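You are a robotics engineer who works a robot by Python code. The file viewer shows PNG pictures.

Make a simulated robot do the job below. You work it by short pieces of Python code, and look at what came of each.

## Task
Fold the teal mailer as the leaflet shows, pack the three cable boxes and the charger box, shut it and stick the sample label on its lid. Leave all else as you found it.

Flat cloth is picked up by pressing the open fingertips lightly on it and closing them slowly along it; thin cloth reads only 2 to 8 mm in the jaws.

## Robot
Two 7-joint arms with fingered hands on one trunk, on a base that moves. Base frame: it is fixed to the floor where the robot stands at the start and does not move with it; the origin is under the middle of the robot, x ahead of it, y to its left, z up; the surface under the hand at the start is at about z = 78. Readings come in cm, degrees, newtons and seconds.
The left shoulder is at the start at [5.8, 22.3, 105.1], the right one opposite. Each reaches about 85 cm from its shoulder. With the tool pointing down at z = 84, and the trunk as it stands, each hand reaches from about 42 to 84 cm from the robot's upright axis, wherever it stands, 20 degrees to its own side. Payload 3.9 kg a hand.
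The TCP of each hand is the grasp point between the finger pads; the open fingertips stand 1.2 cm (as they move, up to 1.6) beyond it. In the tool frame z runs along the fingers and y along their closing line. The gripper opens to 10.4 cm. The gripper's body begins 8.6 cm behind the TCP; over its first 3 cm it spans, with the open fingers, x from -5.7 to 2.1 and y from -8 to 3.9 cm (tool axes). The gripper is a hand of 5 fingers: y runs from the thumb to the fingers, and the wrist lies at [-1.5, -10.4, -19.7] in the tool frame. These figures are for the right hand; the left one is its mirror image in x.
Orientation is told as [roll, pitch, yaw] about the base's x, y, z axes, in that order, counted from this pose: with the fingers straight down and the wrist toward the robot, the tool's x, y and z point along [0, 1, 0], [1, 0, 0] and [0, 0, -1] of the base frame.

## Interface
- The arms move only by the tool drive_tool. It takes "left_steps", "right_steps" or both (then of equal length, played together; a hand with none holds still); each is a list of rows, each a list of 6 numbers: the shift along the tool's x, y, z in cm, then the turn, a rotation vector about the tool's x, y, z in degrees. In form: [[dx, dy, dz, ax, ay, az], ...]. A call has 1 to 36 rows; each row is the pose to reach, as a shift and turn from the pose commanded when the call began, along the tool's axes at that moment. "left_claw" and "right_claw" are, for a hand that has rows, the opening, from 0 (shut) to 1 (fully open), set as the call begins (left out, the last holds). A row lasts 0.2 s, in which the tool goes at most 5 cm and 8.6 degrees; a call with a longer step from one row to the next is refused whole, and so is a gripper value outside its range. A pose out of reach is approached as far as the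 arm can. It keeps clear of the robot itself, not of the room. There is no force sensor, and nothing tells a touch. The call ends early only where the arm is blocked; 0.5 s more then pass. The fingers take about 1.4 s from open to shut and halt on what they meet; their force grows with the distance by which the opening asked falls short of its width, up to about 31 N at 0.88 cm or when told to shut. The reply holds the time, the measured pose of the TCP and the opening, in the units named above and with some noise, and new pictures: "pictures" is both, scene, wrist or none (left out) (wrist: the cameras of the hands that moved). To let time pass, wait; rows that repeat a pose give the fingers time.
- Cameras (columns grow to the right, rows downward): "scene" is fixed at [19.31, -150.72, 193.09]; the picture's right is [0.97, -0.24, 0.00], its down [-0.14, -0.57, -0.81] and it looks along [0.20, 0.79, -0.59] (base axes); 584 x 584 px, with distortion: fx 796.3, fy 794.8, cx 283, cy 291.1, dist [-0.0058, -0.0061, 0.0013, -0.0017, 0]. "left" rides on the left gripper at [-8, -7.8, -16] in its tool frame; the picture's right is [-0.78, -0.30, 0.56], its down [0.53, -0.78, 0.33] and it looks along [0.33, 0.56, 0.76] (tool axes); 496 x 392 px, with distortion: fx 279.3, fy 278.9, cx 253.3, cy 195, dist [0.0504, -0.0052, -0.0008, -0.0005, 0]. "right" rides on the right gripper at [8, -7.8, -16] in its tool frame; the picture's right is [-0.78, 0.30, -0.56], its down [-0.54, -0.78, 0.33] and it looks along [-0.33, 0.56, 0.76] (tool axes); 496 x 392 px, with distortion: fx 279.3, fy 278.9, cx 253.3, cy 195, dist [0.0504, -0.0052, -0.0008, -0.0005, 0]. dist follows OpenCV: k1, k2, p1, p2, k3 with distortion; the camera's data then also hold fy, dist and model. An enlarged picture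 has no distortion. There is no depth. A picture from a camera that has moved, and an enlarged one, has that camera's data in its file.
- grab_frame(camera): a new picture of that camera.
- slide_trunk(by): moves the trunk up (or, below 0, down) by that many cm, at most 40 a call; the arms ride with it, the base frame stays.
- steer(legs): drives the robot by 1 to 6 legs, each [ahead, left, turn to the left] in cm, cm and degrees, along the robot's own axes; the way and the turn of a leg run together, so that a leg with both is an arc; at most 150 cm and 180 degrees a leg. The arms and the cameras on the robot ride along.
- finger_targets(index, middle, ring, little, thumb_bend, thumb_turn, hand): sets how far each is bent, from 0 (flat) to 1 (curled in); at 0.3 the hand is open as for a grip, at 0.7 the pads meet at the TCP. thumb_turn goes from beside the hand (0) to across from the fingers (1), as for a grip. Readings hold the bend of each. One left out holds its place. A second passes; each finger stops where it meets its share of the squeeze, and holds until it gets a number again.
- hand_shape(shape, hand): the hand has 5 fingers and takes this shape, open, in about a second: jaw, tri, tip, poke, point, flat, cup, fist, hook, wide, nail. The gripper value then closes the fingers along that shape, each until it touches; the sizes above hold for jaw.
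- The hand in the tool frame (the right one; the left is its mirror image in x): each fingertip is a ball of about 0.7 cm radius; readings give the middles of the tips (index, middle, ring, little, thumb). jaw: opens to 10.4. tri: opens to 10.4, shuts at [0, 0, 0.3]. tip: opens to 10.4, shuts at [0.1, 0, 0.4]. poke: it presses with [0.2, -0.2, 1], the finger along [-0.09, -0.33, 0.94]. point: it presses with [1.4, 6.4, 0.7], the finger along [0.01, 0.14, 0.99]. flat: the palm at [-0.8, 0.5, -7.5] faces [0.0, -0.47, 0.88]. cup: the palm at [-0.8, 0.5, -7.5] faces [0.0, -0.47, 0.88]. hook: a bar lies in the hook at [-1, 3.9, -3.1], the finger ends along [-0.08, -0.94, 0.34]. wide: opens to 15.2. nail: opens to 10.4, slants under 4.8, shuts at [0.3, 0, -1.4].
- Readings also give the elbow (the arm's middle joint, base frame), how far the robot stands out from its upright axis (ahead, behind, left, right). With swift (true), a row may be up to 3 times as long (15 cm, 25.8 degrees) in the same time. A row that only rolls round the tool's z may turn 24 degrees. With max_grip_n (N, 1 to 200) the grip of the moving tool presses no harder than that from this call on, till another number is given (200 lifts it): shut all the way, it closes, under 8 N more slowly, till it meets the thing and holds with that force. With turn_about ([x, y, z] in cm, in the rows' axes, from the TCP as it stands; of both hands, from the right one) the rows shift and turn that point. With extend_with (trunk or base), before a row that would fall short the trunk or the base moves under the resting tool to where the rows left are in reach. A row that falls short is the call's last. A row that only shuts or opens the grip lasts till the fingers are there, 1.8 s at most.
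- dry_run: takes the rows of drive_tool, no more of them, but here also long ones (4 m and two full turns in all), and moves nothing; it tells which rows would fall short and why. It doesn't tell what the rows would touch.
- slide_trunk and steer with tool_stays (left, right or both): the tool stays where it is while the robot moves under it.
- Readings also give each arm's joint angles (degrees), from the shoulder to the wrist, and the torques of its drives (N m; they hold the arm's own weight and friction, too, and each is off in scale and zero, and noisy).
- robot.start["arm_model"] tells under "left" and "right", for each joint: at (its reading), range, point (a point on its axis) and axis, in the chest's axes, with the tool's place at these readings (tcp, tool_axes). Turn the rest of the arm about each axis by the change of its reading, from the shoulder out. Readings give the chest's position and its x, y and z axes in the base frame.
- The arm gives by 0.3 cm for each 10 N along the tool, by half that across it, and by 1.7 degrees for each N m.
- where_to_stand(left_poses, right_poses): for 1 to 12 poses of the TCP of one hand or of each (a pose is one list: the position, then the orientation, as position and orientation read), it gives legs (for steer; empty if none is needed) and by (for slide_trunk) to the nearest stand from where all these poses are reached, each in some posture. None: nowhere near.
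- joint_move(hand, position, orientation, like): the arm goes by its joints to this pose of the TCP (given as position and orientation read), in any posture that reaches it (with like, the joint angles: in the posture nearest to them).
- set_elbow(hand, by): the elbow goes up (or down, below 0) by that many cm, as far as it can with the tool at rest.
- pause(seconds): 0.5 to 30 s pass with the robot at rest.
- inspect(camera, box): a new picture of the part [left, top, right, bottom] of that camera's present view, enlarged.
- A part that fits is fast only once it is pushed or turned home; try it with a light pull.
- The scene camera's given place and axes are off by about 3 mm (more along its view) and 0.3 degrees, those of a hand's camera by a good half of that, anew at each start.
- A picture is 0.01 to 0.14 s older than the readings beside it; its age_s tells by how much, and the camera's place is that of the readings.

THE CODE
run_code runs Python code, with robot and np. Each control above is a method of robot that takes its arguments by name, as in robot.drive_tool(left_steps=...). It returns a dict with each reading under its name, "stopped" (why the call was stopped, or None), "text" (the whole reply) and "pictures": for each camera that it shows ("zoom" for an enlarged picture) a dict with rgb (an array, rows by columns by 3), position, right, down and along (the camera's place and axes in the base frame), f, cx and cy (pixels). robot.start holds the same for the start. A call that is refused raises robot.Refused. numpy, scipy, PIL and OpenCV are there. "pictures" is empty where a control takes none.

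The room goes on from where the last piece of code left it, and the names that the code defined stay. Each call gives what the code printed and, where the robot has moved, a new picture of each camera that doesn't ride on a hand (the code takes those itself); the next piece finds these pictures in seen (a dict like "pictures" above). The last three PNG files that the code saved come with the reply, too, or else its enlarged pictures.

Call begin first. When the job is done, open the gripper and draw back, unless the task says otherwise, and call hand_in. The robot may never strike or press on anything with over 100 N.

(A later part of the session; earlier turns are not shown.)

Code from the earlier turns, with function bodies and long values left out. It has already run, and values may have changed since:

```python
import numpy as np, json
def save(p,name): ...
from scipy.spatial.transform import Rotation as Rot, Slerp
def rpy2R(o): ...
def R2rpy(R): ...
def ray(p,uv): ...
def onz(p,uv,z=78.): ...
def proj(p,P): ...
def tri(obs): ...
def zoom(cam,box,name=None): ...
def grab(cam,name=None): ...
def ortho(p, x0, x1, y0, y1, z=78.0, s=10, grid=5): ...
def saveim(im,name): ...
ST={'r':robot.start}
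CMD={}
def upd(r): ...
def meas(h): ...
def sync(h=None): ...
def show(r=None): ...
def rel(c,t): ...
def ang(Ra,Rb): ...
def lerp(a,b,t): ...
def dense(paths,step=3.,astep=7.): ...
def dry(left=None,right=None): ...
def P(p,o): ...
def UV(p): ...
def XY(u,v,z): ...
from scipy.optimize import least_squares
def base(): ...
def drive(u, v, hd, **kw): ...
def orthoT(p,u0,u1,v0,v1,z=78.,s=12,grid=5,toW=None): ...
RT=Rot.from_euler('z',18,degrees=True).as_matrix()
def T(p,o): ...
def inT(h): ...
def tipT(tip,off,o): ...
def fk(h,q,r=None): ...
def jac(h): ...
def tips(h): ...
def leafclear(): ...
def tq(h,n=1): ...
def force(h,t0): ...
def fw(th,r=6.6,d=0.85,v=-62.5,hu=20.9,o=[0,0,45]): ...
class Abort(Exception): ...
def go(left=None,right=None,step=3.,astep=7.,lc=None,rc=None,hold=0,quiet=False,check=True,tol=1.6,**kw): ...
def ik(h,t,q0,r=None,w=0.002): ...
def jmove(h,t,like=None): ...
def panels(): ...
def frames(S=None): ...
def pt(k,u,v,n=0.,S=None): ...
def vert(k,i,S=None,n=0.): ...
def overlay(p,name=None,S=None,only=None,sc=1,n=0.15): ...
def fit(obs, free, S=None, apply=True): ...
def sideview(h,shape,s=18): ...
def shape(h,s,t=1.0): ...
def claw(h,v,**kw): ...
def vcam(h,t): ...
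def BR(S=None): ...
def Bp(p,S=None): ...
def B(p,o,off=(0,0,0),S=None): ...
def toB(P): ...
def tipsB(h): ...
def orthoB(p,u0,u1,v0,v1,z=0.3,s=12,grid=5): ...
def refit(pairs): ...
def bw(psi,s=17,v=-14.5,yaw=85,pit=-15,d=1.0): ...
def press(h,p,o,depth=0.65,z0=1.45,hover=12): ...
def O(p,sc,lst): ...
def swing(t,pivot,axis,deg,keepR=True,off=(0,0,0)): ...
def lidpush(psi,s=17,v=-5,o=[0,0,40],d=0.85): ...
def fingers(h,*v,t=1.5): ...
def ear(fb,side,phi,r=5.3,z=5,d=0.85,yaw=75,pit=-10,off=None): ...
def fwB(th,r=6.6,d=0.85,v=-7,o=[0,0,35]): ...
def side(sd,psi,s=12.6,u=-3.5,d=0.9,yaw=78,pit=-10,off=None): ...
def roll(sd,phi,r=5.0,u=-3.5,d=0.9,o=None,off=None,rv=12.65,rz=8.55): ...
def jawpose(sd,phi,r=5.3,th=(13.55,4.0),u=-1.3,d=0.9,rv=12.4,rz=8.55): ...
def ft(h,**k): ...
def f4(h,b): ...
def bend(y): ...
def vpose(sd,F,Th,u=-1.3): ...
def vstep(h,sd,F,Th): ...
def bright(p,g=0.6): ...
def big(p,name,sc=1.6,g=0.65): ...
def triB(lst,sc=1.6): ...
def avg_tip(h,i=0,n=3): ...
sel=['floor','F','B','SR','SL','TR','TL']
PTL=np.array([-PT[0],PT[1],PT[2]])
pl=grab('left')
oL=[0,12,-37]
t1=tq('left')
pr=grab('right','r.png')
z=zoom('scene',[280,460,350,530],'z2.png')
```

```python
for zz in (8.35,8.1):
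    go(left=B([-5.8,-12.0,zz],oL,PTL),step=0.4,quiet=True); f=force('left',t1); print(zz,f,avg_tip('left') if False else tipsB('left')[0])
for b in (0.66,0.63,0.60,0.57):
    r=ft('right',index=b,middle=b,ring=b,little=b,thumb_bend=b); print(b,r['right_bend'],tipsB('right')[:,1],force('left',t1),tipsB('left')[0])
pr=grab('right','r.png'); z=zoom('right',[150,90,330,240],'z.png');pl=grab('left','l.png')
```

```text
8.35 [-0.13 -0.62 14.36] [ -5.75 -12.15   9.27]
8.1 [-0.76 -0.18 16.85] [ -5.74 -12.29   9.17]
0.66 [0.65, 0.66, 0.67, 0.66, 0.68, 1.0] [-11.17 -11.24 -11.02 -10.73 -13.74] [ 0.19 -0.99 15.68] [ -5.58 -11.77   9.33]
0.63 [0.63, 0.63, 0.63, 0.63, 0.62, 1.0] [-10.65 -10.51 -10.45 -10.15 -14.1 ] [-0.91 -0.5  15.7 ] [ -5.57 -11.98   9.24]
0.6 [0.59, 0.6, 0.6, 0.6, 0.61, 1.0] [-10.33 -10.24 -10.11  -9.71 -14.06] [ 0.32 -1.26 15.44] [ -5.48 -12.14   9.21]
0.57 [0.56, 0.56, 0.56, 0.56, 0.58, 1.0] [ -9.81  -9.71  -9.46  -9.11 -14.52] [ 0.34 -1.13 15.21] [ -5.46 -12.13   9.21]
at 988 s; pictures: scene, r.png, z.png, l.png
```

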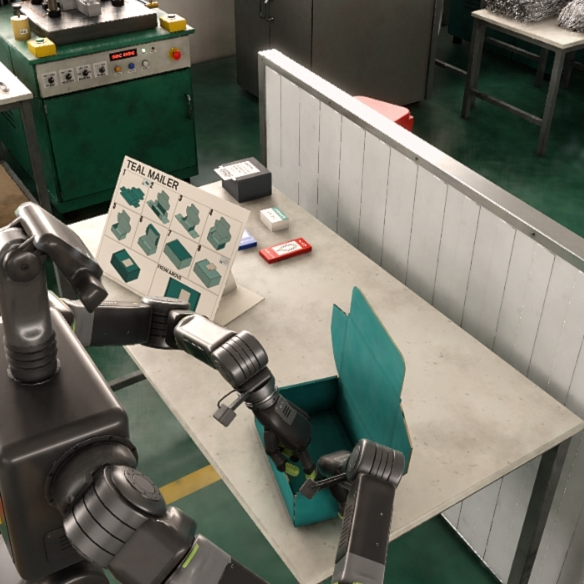

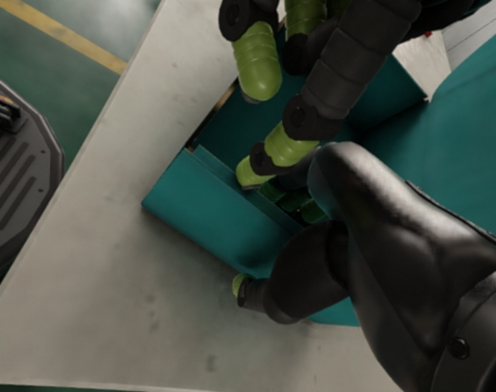

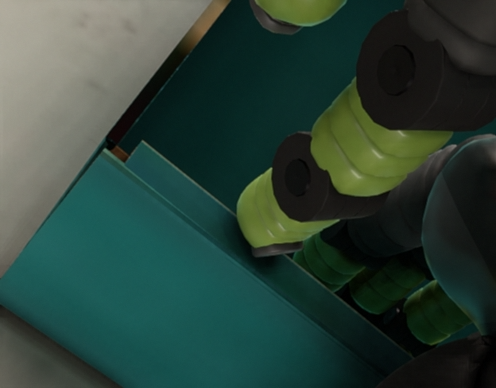

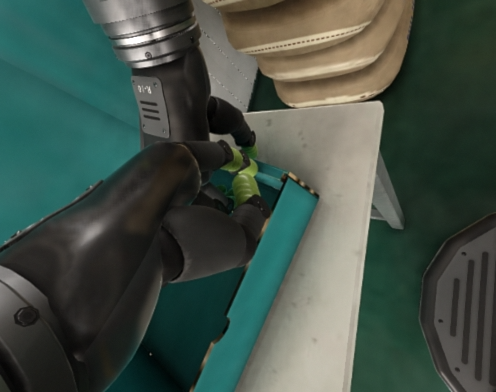

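```python
go(left=B([-5.8,-12.0,10.2],oL,PTL),step=0.15,quiet=True)
pr=grab('right','r.png')
go(left=B([-5.8,-10.0,15],oL,PTL),quiet=True)
go(left=B([-3.5,4,13],[0,0,-86]))
pl=grab('left'); save(bright(pl),'l.png')
c=proj(pl,Bp([-2,-12,1]))[0]; print(c)
z=zoom('left',[c[0]-60,c[1]-60,c[0]+60,c[1]+40]); save(bright(z),'z.png')
```

```text
left at [ 29.78 -60.32  90.85] [  -0.1   -0.3 -100.4] err [ 0.18  0.04 -0.2 ] 0.3 deg op 9.54
[268.81 161.03]
at 994 s; pictures: scene, r.png, l.png, z.png
```

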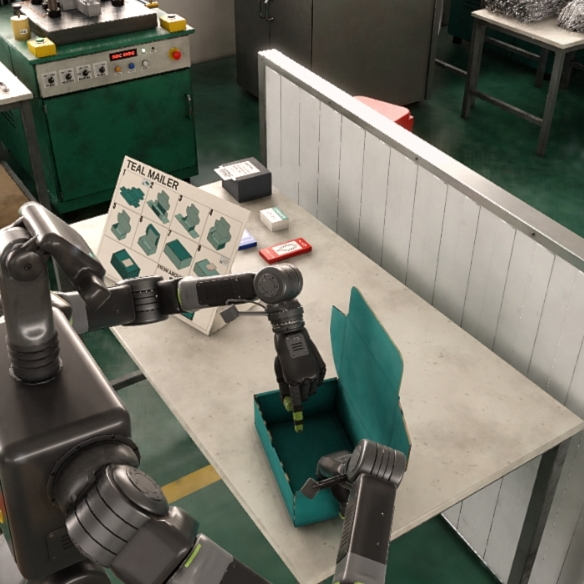

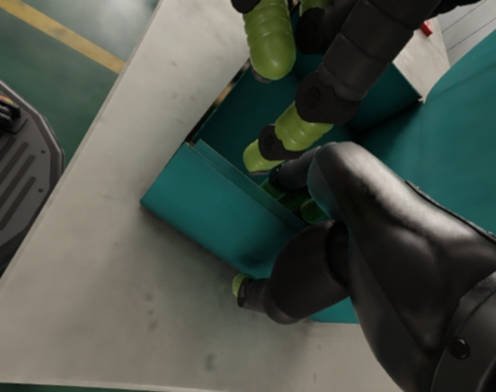

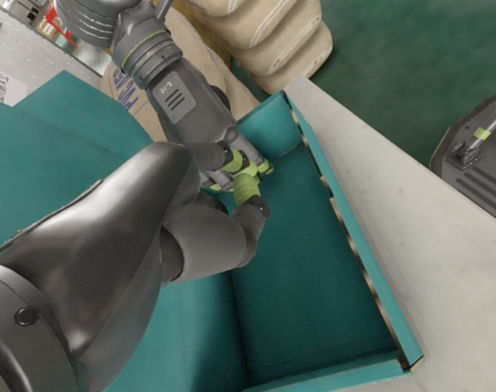

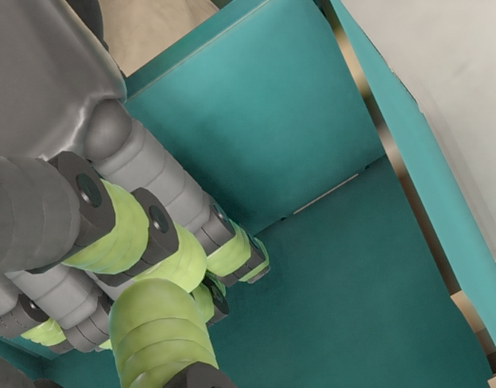

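```python
r=ft('right',index=0.5,middle=0.5,ring=0.5,little=0.5,thumb_bend=0.5)
p0,R0=CMD['right']
go(right=(p0+np.array([0,0,3]),R0),step=0.7,quiet=True)
go(right=(p0+np.array([0,0,12]),R0),step=2)
shape('left','jaw')
go(right=(p0+np.array([0,0,14])+RT@np.array([-2,-8,0]),R0),step=2)
pl=grab('left'); save(bright(pl),'l.png')
c=proj(pl,Bp([0,-12,1]))[0]; print(c)
z=zoom('left',[c[0]-70,c[1]-60,c[0]+70,c[1]+50]); save(bright(z),'z.png')
z=zoom('scene',[230,370,400,540],'z2.png')
```

```text
right at [ 27.77 -76.62  93.01] [ 0.1  0.3 79.7] err [0.11 0.04 0.08] 97.7 deg op 5.2
  right at [ 25.71 -84.56  94.98] [ 0.   0.  79.6] err [0.05 0.1  0.05] 97.6 deg op 5.2
[258.28 167.59]
at 1002 s; pictures: scene, l.png, z.png, z2.png
```

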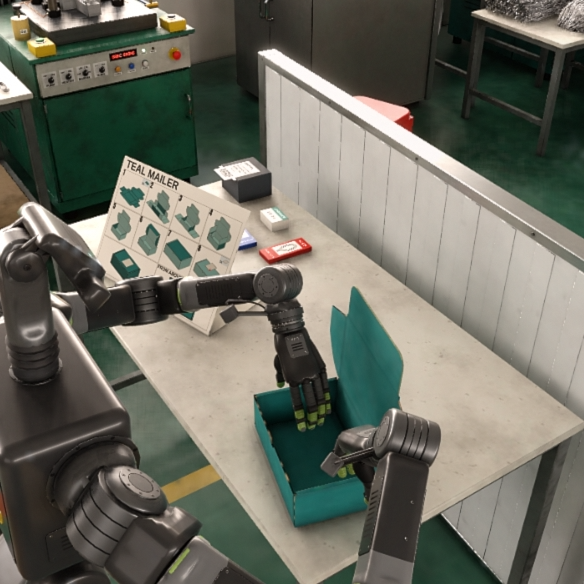

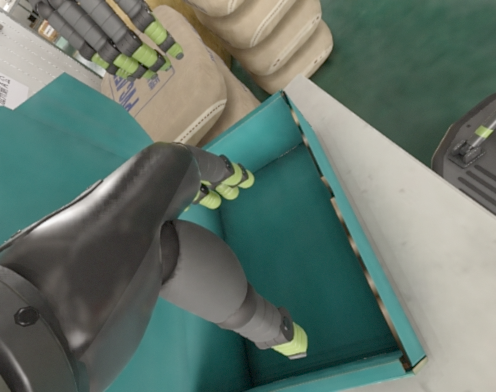

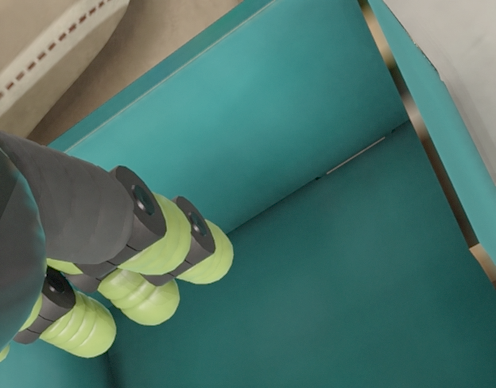

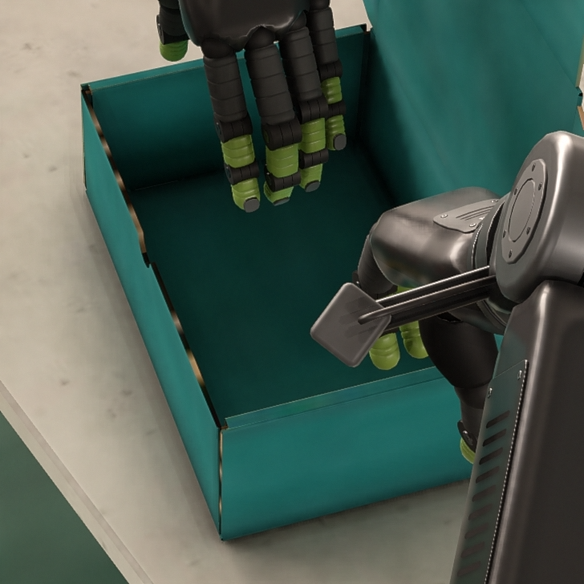

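```python
_R0=np.array([[0,1,0],[1,0,0],[0,0,-1.]]); R0=_R0
def rpy2R(o): return Rot.from_euler('xyz',o,degrees=True).as_matrix()@_R0
def R2rpy(R): return Rot.from_matrix(R@_R0.T).as_euler('xyz',degrees=True)
for h in ('left','right'): print(inT(h), ang(meas(h)[1],CMD[h][1]))
go(left=B([-5,2,15],[0,0,-70]))
pl=grab('left'); save(bright(pl),'l.png')
c=proj(pl,Bp([0,-12,1]))[0]; print(c)
z=zoom('left',[c[0]-70,c[1]-60,c[0]+70,c[1]+50]); save(bright(z),'z.png')
pr=grab('right'); save(bright(pr),'r.png')
```

```text
(array([ 29.82, -60.36,  90.86]), array([   0.1,   -0.2, -100.5])) 0.2686456827976028
(array([ 25.71, -84.56,  94.98]), array([ 0. ,  0. , 79.6])) 0.20087960855194603
  left at [ 27.88 -61.94  92.83] [  0.1   0.1 -84.1] err [ 0.23 -0.01 -0.22] 0.3 deg op 10.17
[283.55 170.44]
at 1003 s; pictures: scene, l.png, z.png, r.png
```

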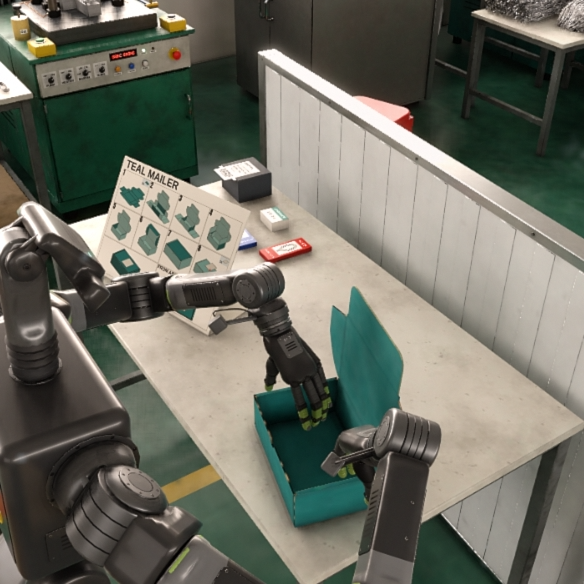

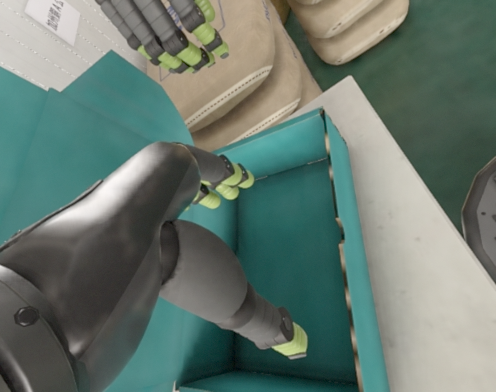

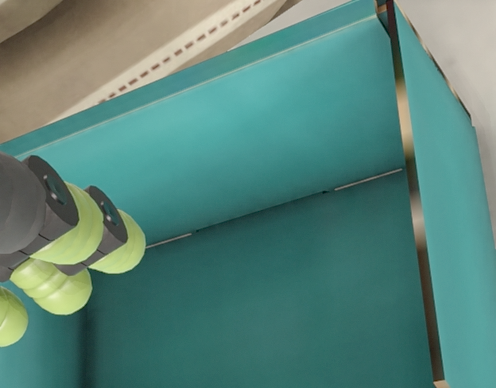

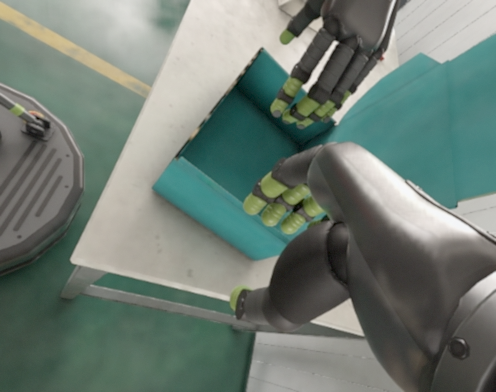

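```python
ps=grab('scene')
for n,uv,zz in [('machine L',(55,218),0),('machine R',(197,176),0),('part top L',(262,52),114),('white table leg',(50,200),0),('cabinet L',(238,95),0),('cabinet R',(425,103),0),('red',(285,250),80),('blue',(247,240),80),('charger',(274,215),81),('disp',(245,170),86)]:
    print(n,UV(onz(ps,uv,zz)))
z1=zoom('scene',[200,150,330,280],'z1.png')
z2=zoom('scene',[90,150,270,330],'z2.png')
z3=zoom('scene',[0,0,300,300],'z3.png')
print(ST['r']['chest position'],ST['r']['chest axes'],ST['r']['stands out'])
p,R,pts,axs=fk('left',ST['r']['left_joint angles']); print([UV(x) for x in pts])
```

```text
machine L [ 53.25 184.05   0.  ]
machine R [129.57 186.33   0.  ]
part top L [ 87.56  46.97 114.  ]
white table leg [ 56.96 202.16   0.  ]
cabinet L [201.03 269.87   0.  ]
cabinet R [292.49 197.91   0.  ]
red [64.82 -1.75 80.  ]
blue [58.86  7.75 80.  ]
charger [70.9  13.64 81.  ]
disp [72.81 32.78 86.  ]
[4.63, -64.79, 113.99] [[0.9491, 0.3073, -0.0694], [-0.308, 0.9514, 0.001], [0.0663, 0.0204, 0.9976]] [49.0, 39.1, 43.3, 57.5]
[array([-11.82, -47.75, 113.79]), array([-11.81, -40.8 , 113.8 ]), array([ -4.16, -36.27, 109.61]), array([ 14.89, -27.13, 100.49]), array([ 20.36, -34.59, 103.97]), array([ 28.08, -51.51, 112.75]), array([ 28.43, -54.79, 108.35])]
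at 1003 s; pictures: z1.png, z2.png, z3.png
```

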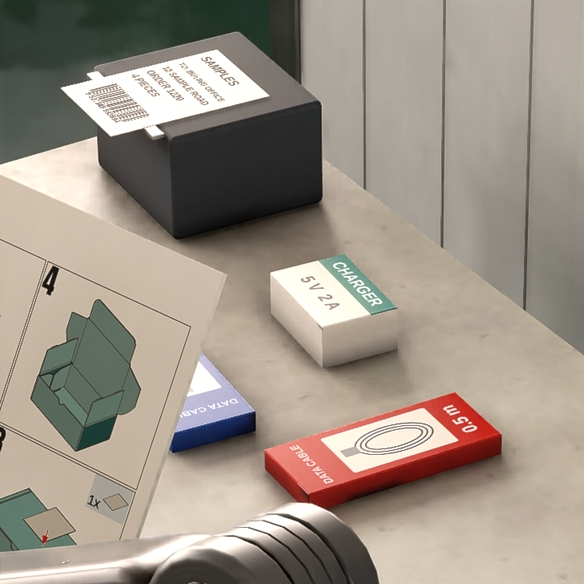

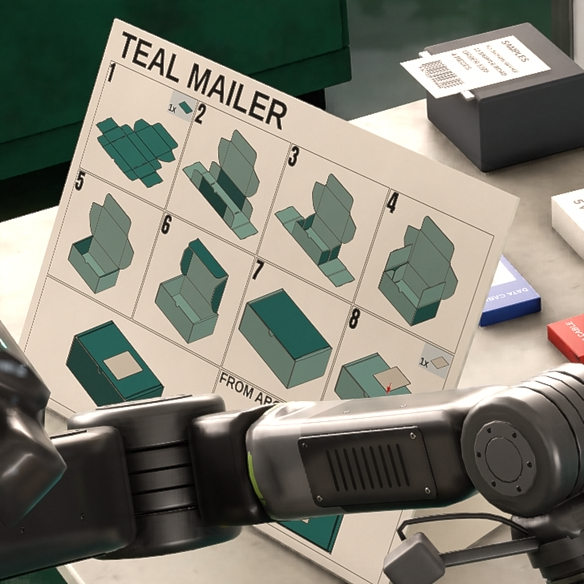

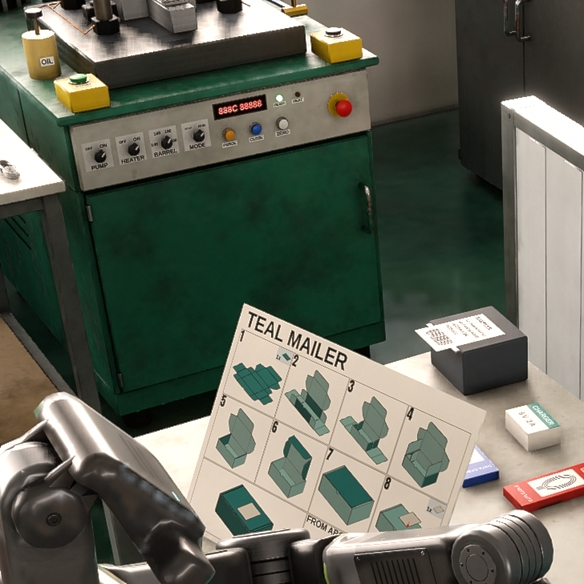

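```python
r=upd(robot.slide_trunk(by=13.5)); sync(); show()
def base():
    return np.array(ST['r']['robot x, y, heading'],float)
def RB(p,o):
    b=base(); Rz=Rot.from_euler('z',b[2],degrees=True).as_matrix()
    return (np.array([b[0],b[1],0])+Rz@np.array(p,float),Rz@rpy2R(o))
tl=RB([46,20,122],[0,-35,-25]); tr=RB([46,-20,122],[0,-35,25])
l1=(CMD['left'][0]+np.array([0,0,8])+RT@np.array([-2,6,0]),CMD['left'][1]); r1=(CMD['right'][0]+np.array([0,0,6]),CMD['right'][1])
print(dry(left=[l1,tl],right=[r1,tr]))
```

```text
t 1005.0 stopped None base [5.09, -64.4, 17.8] trunk [-39.0, 0.2]
  left [45.52, -50.36, 106.26] [0.0, 0.1, -66.3] op 10.17 jaw elb [21.1, -22.96, 112.9] q [59.3, 24.5, -51.0, 100.8, 78.4, -82.9, -21.4]
  right [50.73, -72.44, 108.45] [-0.2, 0.2, 97.7] op 5.2 fingers elb [36.76, -104.22, 114.86] q [48.2, 52.0, -31.8, 108.2, 94.5, -88.4, -35.6]
every row is in reach
left fingertips at the last pose, as now bent (base frame): [[47.8, -32.5, 125.2], [48.1, -30.8, 125.1], [48.0, -29.1, 125.4], [47.0, -27.4, 126.8], [38.1, -30.6, 118.4]]
right fingertips at the last pose, as now bent (base frame): [[56.8, -67.0, 123.6], [57.9, -68.2, 123.6], [58.9, -69.5, 124.0], [59.5, -71.1, 125.0], [53.8, -71.8, 120.0]]
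at 1005 s; pictures: scene
```

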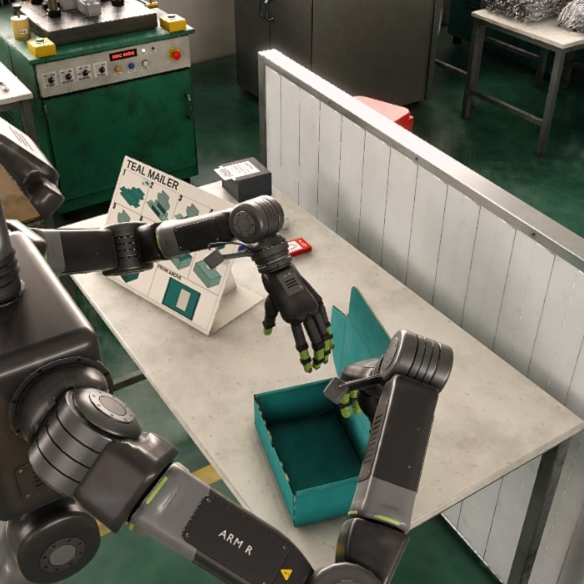

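```python
l1=(CMD['left'][0]+np.array([0,0,12])+RT@np.array([-1,6,0]),CMD['left'][1]); r1=(CMD['right'][0]+np.array([0,0,10]),CMD['right'][1])
go(left=[l1,tl],right=[r1,tr])
shape('right','jaw')
show()
t2=RB([40,42,124],[0,-35,55]); print(dry(left=t2))
go(left=t2)
pl=grab('left','l.png'); show()
```

```text
left at [ 31.13 -42.99 122.12] [  0.1 -35.1 -25.1] err [ 0.12 -0.01  0.12] 0.2 deg op 10.17
  right at [ 30.79 -83.03 122.11] [  0.  -34.9  24.8] err [-0.08 -0.05  0.11] 0.1 deg op 5.2
t 1011.2 stopped None base [5.09, -64.4, 17.8] trunk [-39.0, 0.2]
  left [42.88, -31.27, 122.09] [0.2, -35.0, -7.2] op 10.17 jaw elb [3.57, -13.35, 113.7] q [37.9, 56.0, -15.2, 133.1, 52.1, -63.6, 28.8]
  right [54.94, -69.44, 122.11] [0.0, -34.9, 42.8] op 9.96 jaw elb [33.9, -106.79, 113.98] q [38.4, 56.1, -15.5, 133.4, 52.0, -64.1, 29.5]
every row is in reach
left fingertips at the last pose, as now bent (base frame): [[32.6, -7.5, 127.1], [30.9, -6.9, 127.1], [29.3, -6.6, 127.4], [27.4, -7.4, 128.8], [29.1, -16.7, 120.4]]
  left at [ 25.26 -20.88 124.  ] [  0.  -35.   54.7] err [0.17 0.08 0.  ] 0.1 deg op 10.17
t 1014.6 stopped None base [5.09, -64.4, 17.8] trunk [-39.0, 0.2]
  left [30.47, -12.05, 124.0] [0.0, -35.0, 72.7] op 10.17 jaw elb [0.08, -10.83, 134.52] q [128.5, 70.3, -116.4, 135.6, 36.5, -115.0, 100.5]
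  right [54.86, -69.41, 122.12] [0.0, -34.9, 42.8] op 9.96 jaw elb [34.11, -106.78, 113.99] q [38.6, 55.9, -15.2, 133.5, 52.3, -64.6, 29.3]
at 1015 s; pictures: scene, l.png
```

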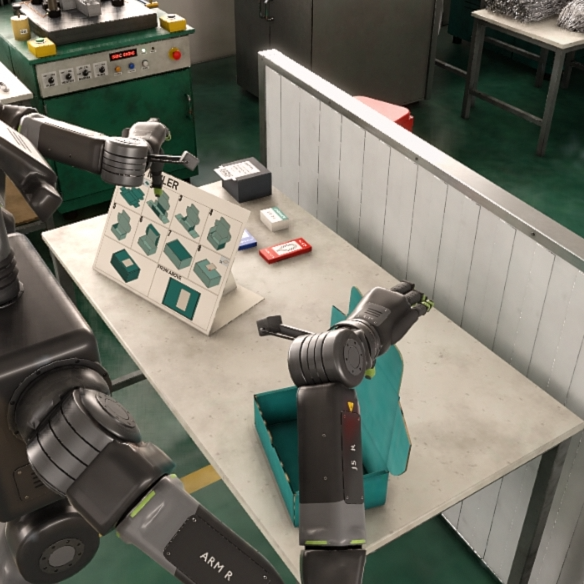

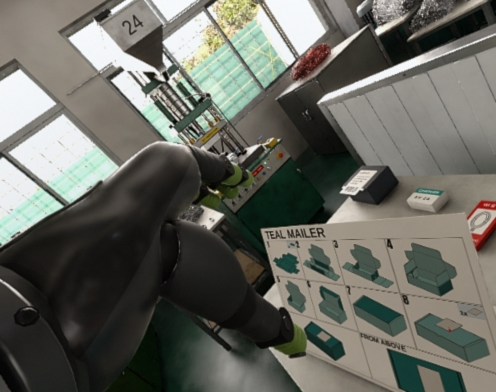

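```python
go(left=tl); show()
print(ST['r']['stands out'])
drive(-16,10,18)
pr=grab('right','r.png'); pl=grab('left','l.png')
```

```text
left at [ 31.24 -42.97 122.06] [  0.2 -34.8 -25.4] err [0.23 0.01 0.06] 0.3 deg op 10.17
t 1017.4 stopped None base [5.09, -64.4, 17.8] trunk [-39.0, 0.2]
  left [42.99, -31.21, 122.06] [0.2, -34.8, -7.4] op 10.17 jaw elb [-1.65, -10.25, 132.33] q [126.0, 75.2, -118.4, 132.8, 42.7, -34.2, 63.1]
  right [55.05, -69.34, 122.11] [0.0, -34.9, 42.8] op 9.96 jaw elb [34.11, -106.78, 113.99] q [38.7, 55.8, -15.2, 133.4, 52.3, -64.6, 29.2]
[52.7, 30.4, 60.6, 57.1]
base UV [-15.74  11.03] 17.6 None [52.6, 30.4, 60.5, 57.2]
at 1022 s; pictures: scene, r.png, l.png
```

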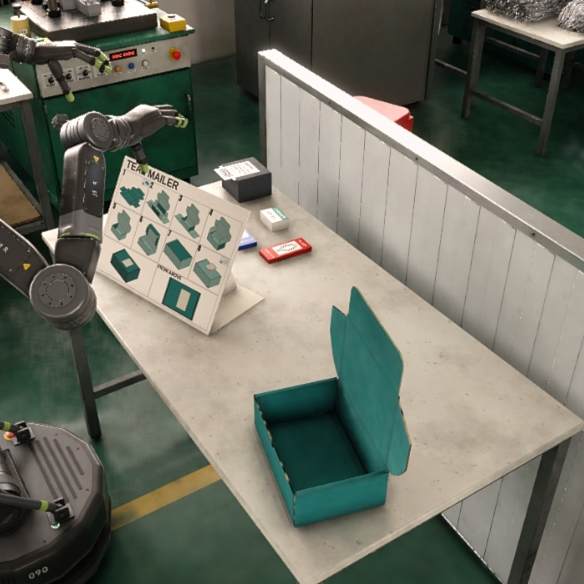

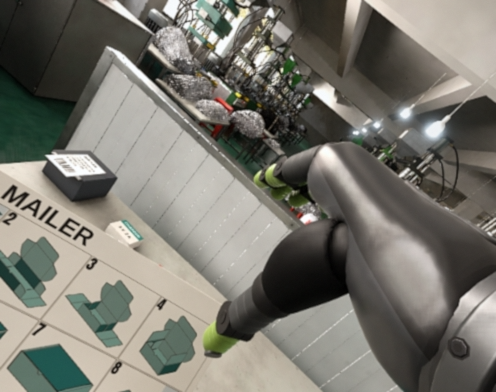

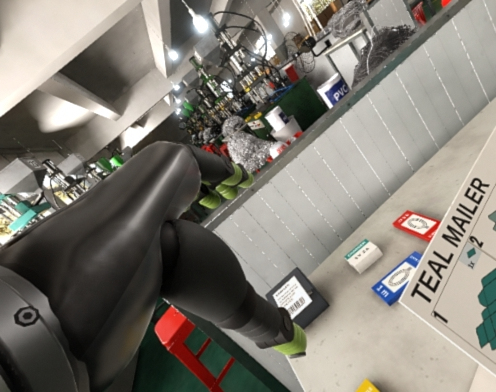

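```python
zb=zoom('scene',[220,270,480,530],'zb.png')
jmove('left',RB([46,20,122],[0,-35,-25]),like=[38,56,-15,133,52,-64,29])
t2=RB([50,-8,124],[0,-15,115]); print(dry(right=t2))
```

```text
left (array([ 30.4 ,  30.78, 122.13]), array([  0. , -35.1, -25.5])) [54.5, 70.8, -38.2, 132.6, 52.2, -49.7, 40.8]
every row is in reach
right fingertips at the last pose, as now bent (base frame): [[27.3, 16.8, 125.1], [28.5, 18.1, 125.0], [29.8, 19.2, 125.4], [31.4, 19.7, 127.2], [35.5, 8.9, 122.3]]
at 1025 s; pictures: scene, zb.png
```

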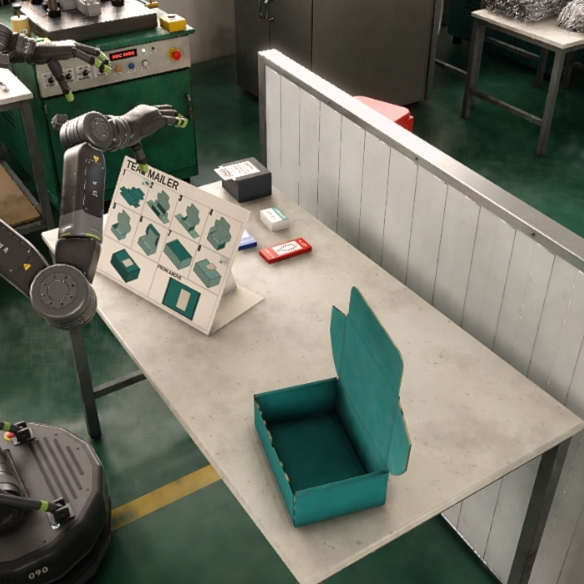

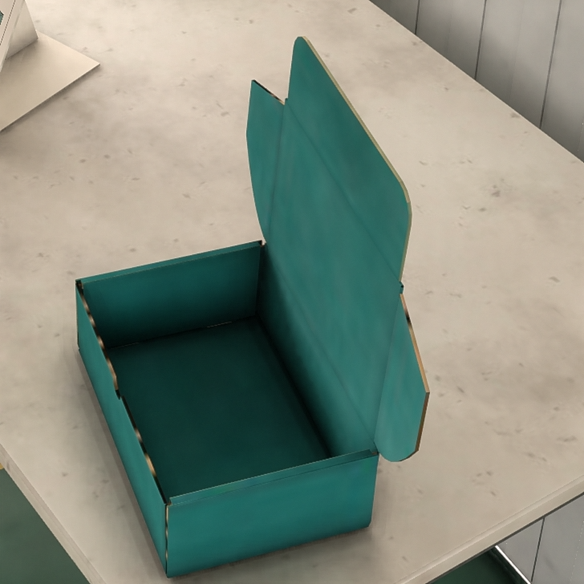

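```python
t2=RB([52,-14,122],[0,-15,100])
go(right=t2)
pr=grab('right','r.png'); show()
saveim(orthoT(pr,-80,110,0,220,z=0,s=3.5,grid=20),'o.png')
```

```text
right at [ 36.17  -3.29 121.93] [  0.3 -14.9  99.7] err [ 0.01  0.04 -0.07] 0.4 deg op 9.96
t 1028.4 stopped None base [-18.38, 5.63, 17.6] trunk [-38.7, 0.5]
  left [19.38, 38.74, 121.82] [-0.1, -35.0, -7.5] op 10.17 jaw elb [-23.5, 59.44, 121.86] q [54.4, 71.0, -38.3, 132.7, 52.1, -49.5, 41.0]
  right [35.42, 8.05, 121.93] [0.3, -14.9, 117.7] op 9.96 jaw elb [21.83, -18.86, 122.83] q [78.5, 25.0, -36.5, 60.6, 104.9, -104.4, -58.1]
at 1028 s; pictures: scene, r.png, o.png
```

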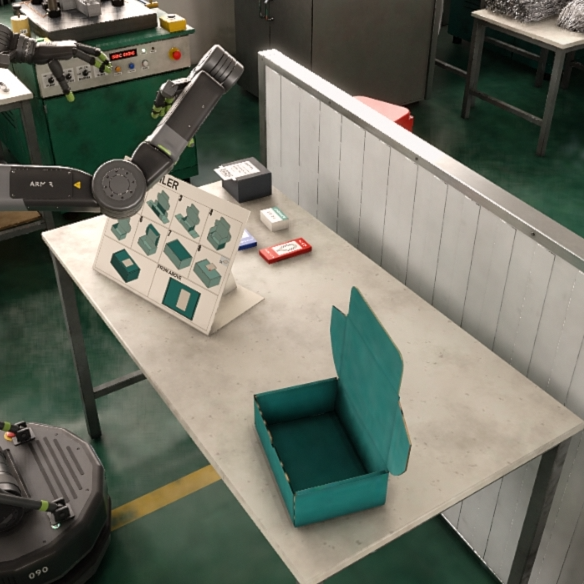

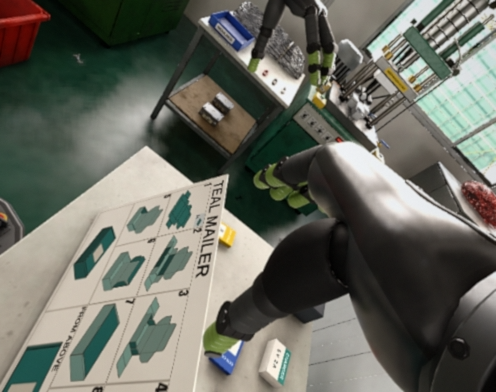

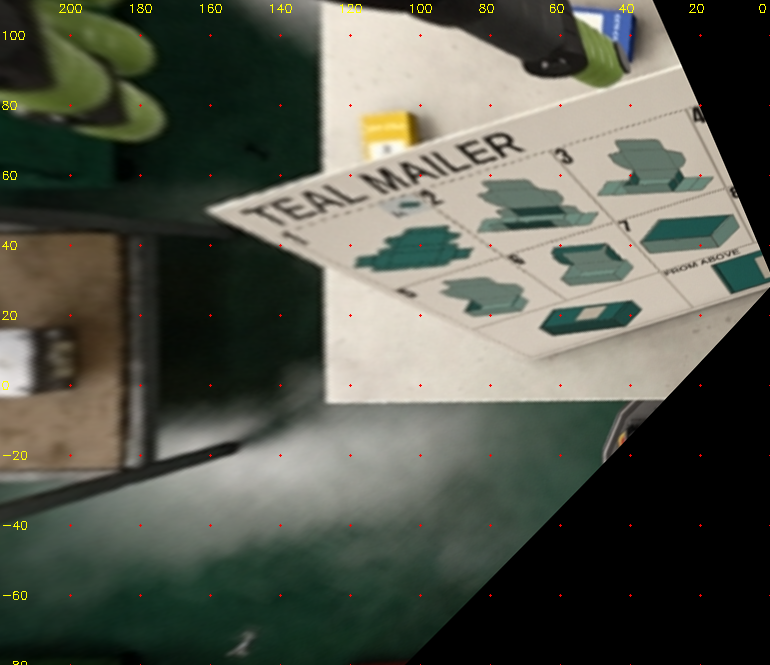

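```python
def carry(z=120,x=52):
    return RB([x,20,z],[0,-30,-15]),RB([x,-20,z],[0,-30,15])
tl,tr=carry()
go(left=tl,right=tr)
for h in ('left','right'):
    r=upd(robot.set_elbow(hand=h,by=-15)); 
show(); print(r['stands out'])
for h in ('left','right'): print(UV(np.array(r[h+'_elbow'])))
```

```text
left at [ 36.4   30.67 119.96] [ -0.1 -30.3 -15.4] err [ 0.    0.   -0.04] 0.3 deg op 10.17
  right at [ 36.13  -9.38 119.88] [ -0.  -29.8  14.6] err [ 0.01 -0.06 -0.12] 0.2 deg op 9.96
t 1035.7 stopped None base [-18.38, 5.63, 17.6] trunk [-38.7, 0.5]
  left [25.12, 40.4, 120.02] [-0.1, -30.3, 2.6] op 10.17 jaw elb [-6.59, 42.07, 104.14] q [39.1, 16.1, -1.2, 123.5, 27.4, -92.3, 4.8]
  right [37.32, 2.19, 119.9] [0.0, -29.8, 32.6] op 9.96 jaw elb [12.35, -15.2, 104.02] q [39.3, 11.8, 0.4, 123.4, 24.4, -94.4, 1.5]
[58.7, 30.3, 37.5, 34.7]
[  6.73  42.05 104.14]
[  7.05 -18.27 104.02]
at 1036 s; pictures: scene
```

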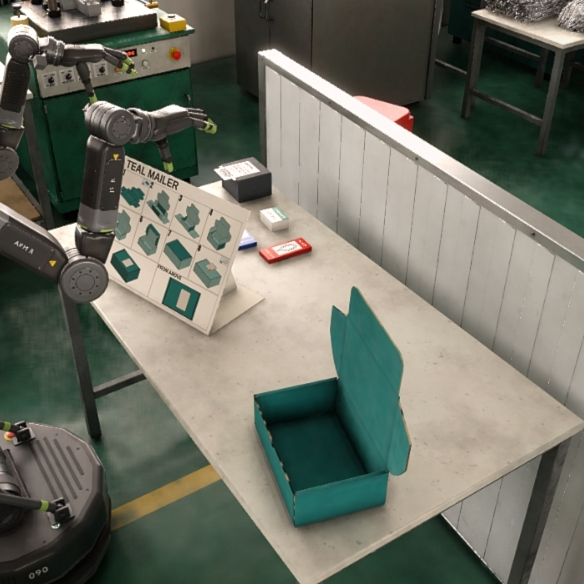

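```python
drive(-16,95,18)
drive(48,95,-72)
pl=grab('left','l.png'); pr=grab('right','r.png'); show()
```

```text
base UV [-16.6   95.55] 18.0 None [58.7, 30.3, 37.6, 34.7]
base UV [47.75 94.97] -72.4 None [58.7, 30.3, 37.4, 34.9]
t 1048.8 stopped None base [16.06, 105.08, -72.4] trunk [-38.8, 0.4]
  left [51.05, 61.57, 119.96] [0.0, -30.2, -87.4] op 10.17 jaw elb [52.88, 93.18, 104.0] q [39.2, 16.1, -1.2, 123.5, 27.4, -92.3, 4.8]
  right [13.05, 49.45, 119.82] [0.1, -30.0, -57.5] op 9.96 jaw elb [-4.65, 74.34, 103.73] q [39.4, 11.9, 0.3, 123.4, 24.4, -94.4, 1.6]
at 1049 s; pictures: scene, l.png, r.png
```

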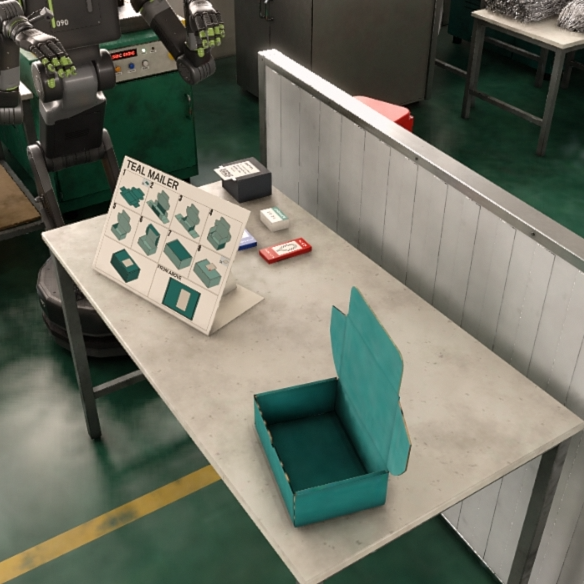

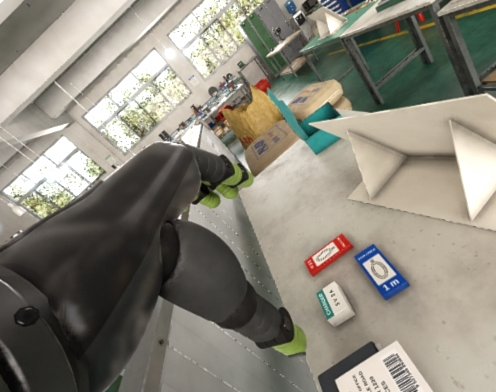

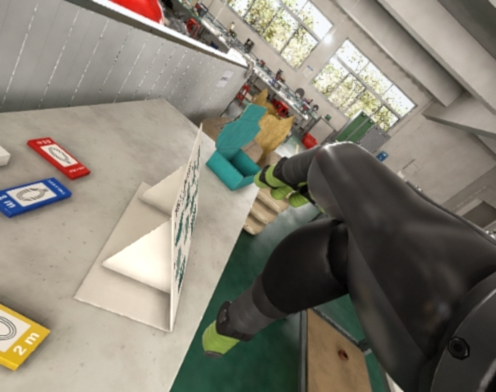

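```python
tl=T([64,40,112],[0,0,-100]); tr=T([36,42,114],[0,-5,-70])
print(dry(left=tl,right=tr))
go(left=tl,right=tr); show()
pl1=grab('left','l.png'); pr1=grab('right','r.png'); ps=grab('scene')
a=orthoT(pl1,35,85,-12,45,z=80,s=12); b=orthoT(pr1,35,85,-12,45,z=80,s=12)
saveim(np.hstack([a,b]),'o.png')
```

```text
every row is in reach
left fingertips at the last pose, as now bent (base frame): [[48.9, 51.9, 111.8], [50.6, 52.2, 111.7], [52.3, 52.4, 112.1], [53.7, 52.8, 113.9], [47.8, 63.8, 111.8]]
right fingertips at the last pose, as now bent (base frame): [[25.4, 47.0, 114.3], [24.1, 45.8, 114.2], [22.8, 44.7, 114.6], [21.3, 44.1, 116.5], [17.7, 55.7, 113.5]]
  left at [ 64.17  39.91 112.04] [  0.    0.1 -99.9] err [ 0.17 -0.09  0.04] 0.1 deg op 10.17
  right at [ 36.01  42.02 113.87] [ -0.2  -4.9 -70.1] err [ 0.01  0.02 -0.13] 0.3 deg op 9.96
t 1050.9 stopped None base [16.07, 105.09, -72.4] trunk [-38.8, 0.4]
  left [48.7, 57.79, 112.04] [0.0, 0.1, -81.9] op 10.17 jaw elb [52.37, 87.69, 108.79] q [51.1, 13.0, -16.9, 99.5, 22.9, -107.2, 13.6]
  right [21.26, 51.09, 113.87] [-0.2, -4.9, -52.1] op 9.96 jaw elb [-2.92, 70.09, 109.1] q [51.7, 12.8, -21.3, 105.1, 29.3, -104.5, 13.5]
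at 1051 s; pictures: scene, l.png, r.png, o.png
```

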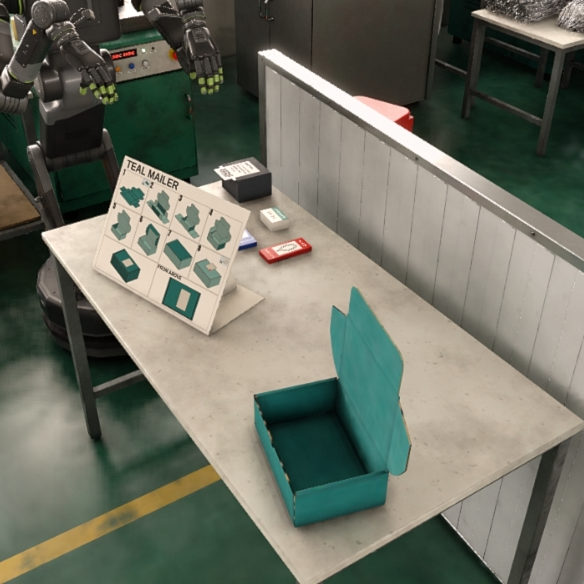

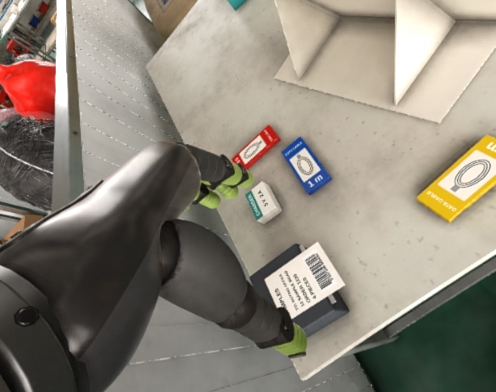

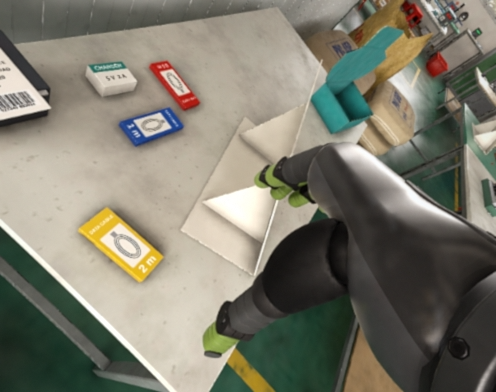

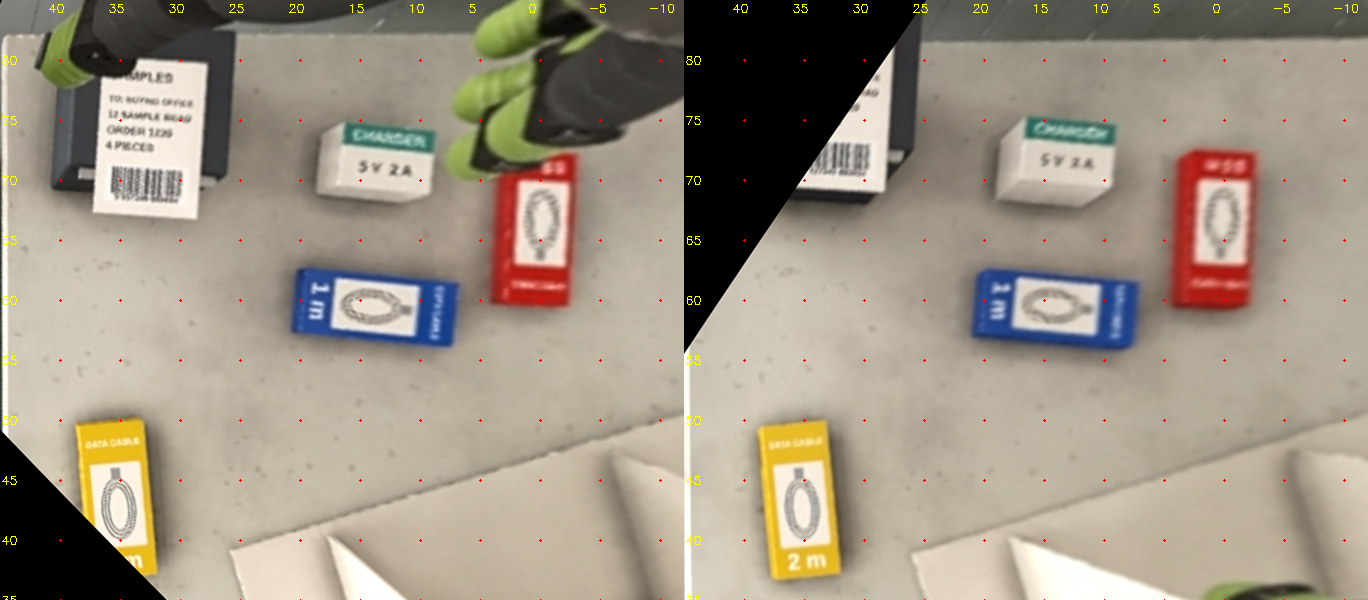

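```python
zl=zoom('left',[215,110,345,240],'zl.png'); zr=zoom('right',[75,45,215,155],'zr.png'); zs=zoom('scene',[228,195,320,275],'zs.png')
print(zl['rgb'].shape,zr['rgb'].shape,zs['rgb'].shape)
```

```text
(388, 496, 3) (388, 496, 3) (584, 584, 3)
at 1051 s; pictures: zl.png, zr.png, zs.png
```

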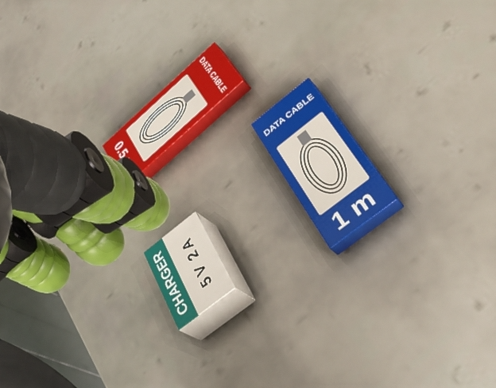

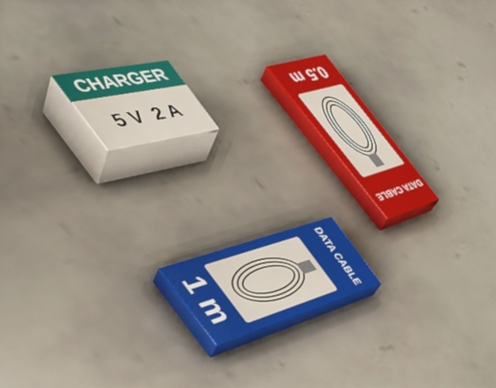

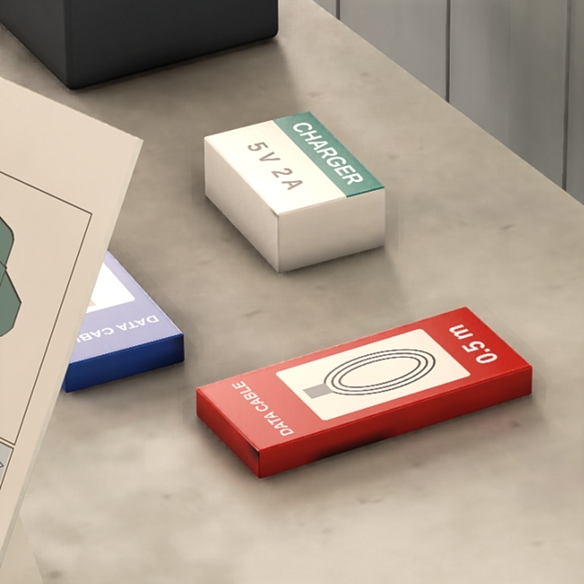

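```python
def cub_pt(x,s):
    u,v,yaw,lu,lv,h=x; a=np.radians(yaw); du,dv=s[0]*lu/2,s[1]*lv/2
    return XY(u+du*np.cos(a)-dv*np.sin(a),v+du*np.sin(a)+dv*np.cos(a),78.05+h*s[2])
def fitcub(obs,x0):
    def f(x):
        out=[]
        for s,p,uv in obs:
            W=cub_pt(x,s); out+=list((proj(p,W)[0]-uv)*np.linalg.norm(W-p['position'])/p['f'])
        return out
    s=least_squares(f,x0); print(np.round(s.x,2),'rms',np.sqrt(np.mean(s.fun**2)).round(2),'max',np.abs(s.fun).max().round(2)); return s.x
IT={}
IT['ch']=fitcub([((-1,1,1),zs,(205,138)),((-1,1,1),zl,(237,287)),((-1,1,1),zr,(106,150)),((1,1,1),zs,(309,112)),((1,1,1),zl,(180,330)),((1,1,1),zr,(50,76)),((1,-1,1),zs,(385,187)),((1,-1,1),zl,(144,252)),((1,-1,1),zr,(168,60)),((-1,-1,1),zs,(278,214)),((-1,-1,1),zl,(196,211)),((-1,-1,1),zr,(219,128)),((-1,-1,0),zs,(279,271)),((-1,-1,0),zr,(206,160)),((-1,1,0),zs,(206,195)),((-1,1,0),zl,(255,300)),((-1,1,0),zr,(98,183))],[71,13,0,5,7,3])
IT['red']=fitcub([((-1,1,1),zs,(196,388)),((-1,1,1),zl,(244,79)),((-1,1,1),zr,(389,217)),((-1,-1,1),zs,(259,451)),((-1,-1,1),zl,(215,42)),((-1,-1,1),zr,(439,198)),((1,-1,1),zs,(532,367)),((1,-1,1),zl,(103,141)),((1,-1,1),zr,(325,55)),((1,1,1),zs,(465,306)),((1,1,1),zr,(266,66)),((-1,-1,0),zs,(260,477)),((1,-1,0),zs,(531,393))],[66,0,0,13,5,2])
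IT['blue']=fitcub([((-1,-1,1),zl,(308,79)),((-1,-1,1),zr,(381,282)),((1,-1,1),zl,(251,124)),((1,-1,1),zr,(331,217)),((1,-1,1),zs,(183,334)),((1,1,1),zl,(330,247)),((1,1,1),zr,(159,269)),((-1,1,1),zl,(396,197)),((-1,1,1),zr,(217,344)),((1,-1,0),zs,(184,360))],[59,13,0,5,13,2])
zy=zoom('right',[60,190,190,300],'zy.png'); zy2=zoom('left',[395,125,495,235],'zy2.png'); zd=zoom('left',[235,230,365,350],'zd.png')
```

```text
[71.45 13.9  -5.55  5.11  7.4   3.01] rms 0.16 max 0.27
[66.03 -0.29 -2.84 12.85  5.42  1.47] rms 0.17 max 0.39
[59.44 13.25 -5.66  5.27 12.77  1.49] rms 0.11 max 0.25
at 1051 s; pictures: zy.png, zy2.png, zd.png
```

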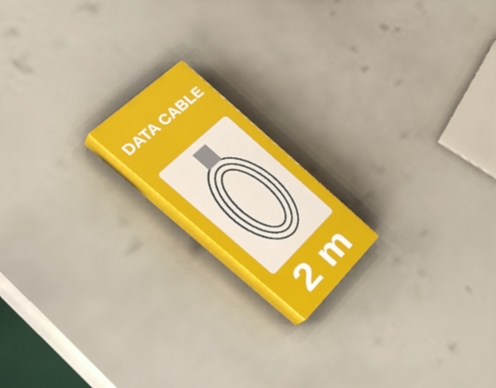

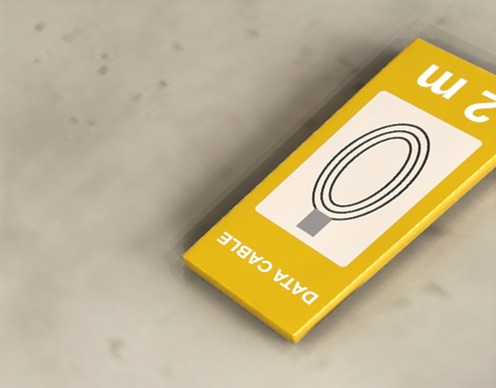

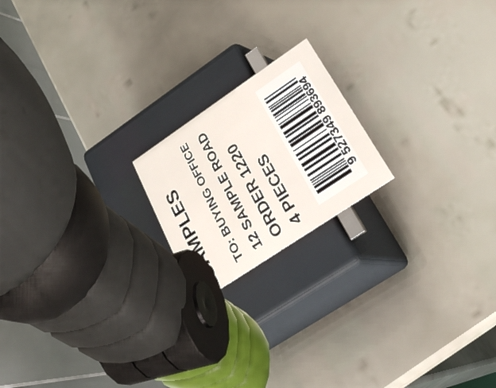

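```python
IT['yel']=fitcub([((1,1,1),zy,(88,135)),((1,-1,1),zy,(183,60)),((-1,-1,1),zy,(378,237)),((-1,1,1),zy,(305,319)),((1,-1,1),zy2,(183,258)),((1,1,1),zy2,(292,337)),((-1,-1,1),zy2,(418,38))],[43,35,5,13,5,1.5])
zs2=zoom('scene',[205,145,285,215],'zs2.png')
for n,uv in [('bar',(50,303)),('bar2',(105,365))]: print(n,[UV(onz(pr1,uv,zz)) for zz in (10,15,20,25)])
print([UV(onz(ps,uv,0)) for uv in [(97,438)]], [UV(onz(ps,(120,384),zz)) for zz in (10,15,20)])
print(UV(onz(pl1,(302,380),78)),UV(onz(pl1,(495,258),78)),UV(onz(pl1,(148,66),78)), UV(onz(pl1,(72,100),114)),UV(onz(pl1,(78,205),114)))
```

```text
[43.3  35.18  5.41 12.92  5.33  1.61] rms 0.06 max 0.12
bar [array([46.63, 39.23, 10.  ]), array([46.37, 39.82, 15.  ]), array([46.12, 40.4 , 20.  ]), array([45.86, 40.99, 25.  ])]
bar2 [array([19.27, 40.69, 10.  ]), array([20.16, 41.21, 15.  ]), array([21.05, 41.73, 20.  ]), array([21.94, 42.26, 25.  ])]
[array([17.61, 39.14,  0.  ])] [array([30.98, 48.76, 10.  ]), array([29.37, 43.35, 15.  ]), array([27.75, 37.94, 20.  ])]
[82.96 44.51 78.  ] [49.14 45.04 78.  ] [ 81.96 -83.15  78.  ] [ 79.64  -3.12 114.  ] [ 80.58  21.03 114.  ]
at 1051 s; pictures: zs2.png
```

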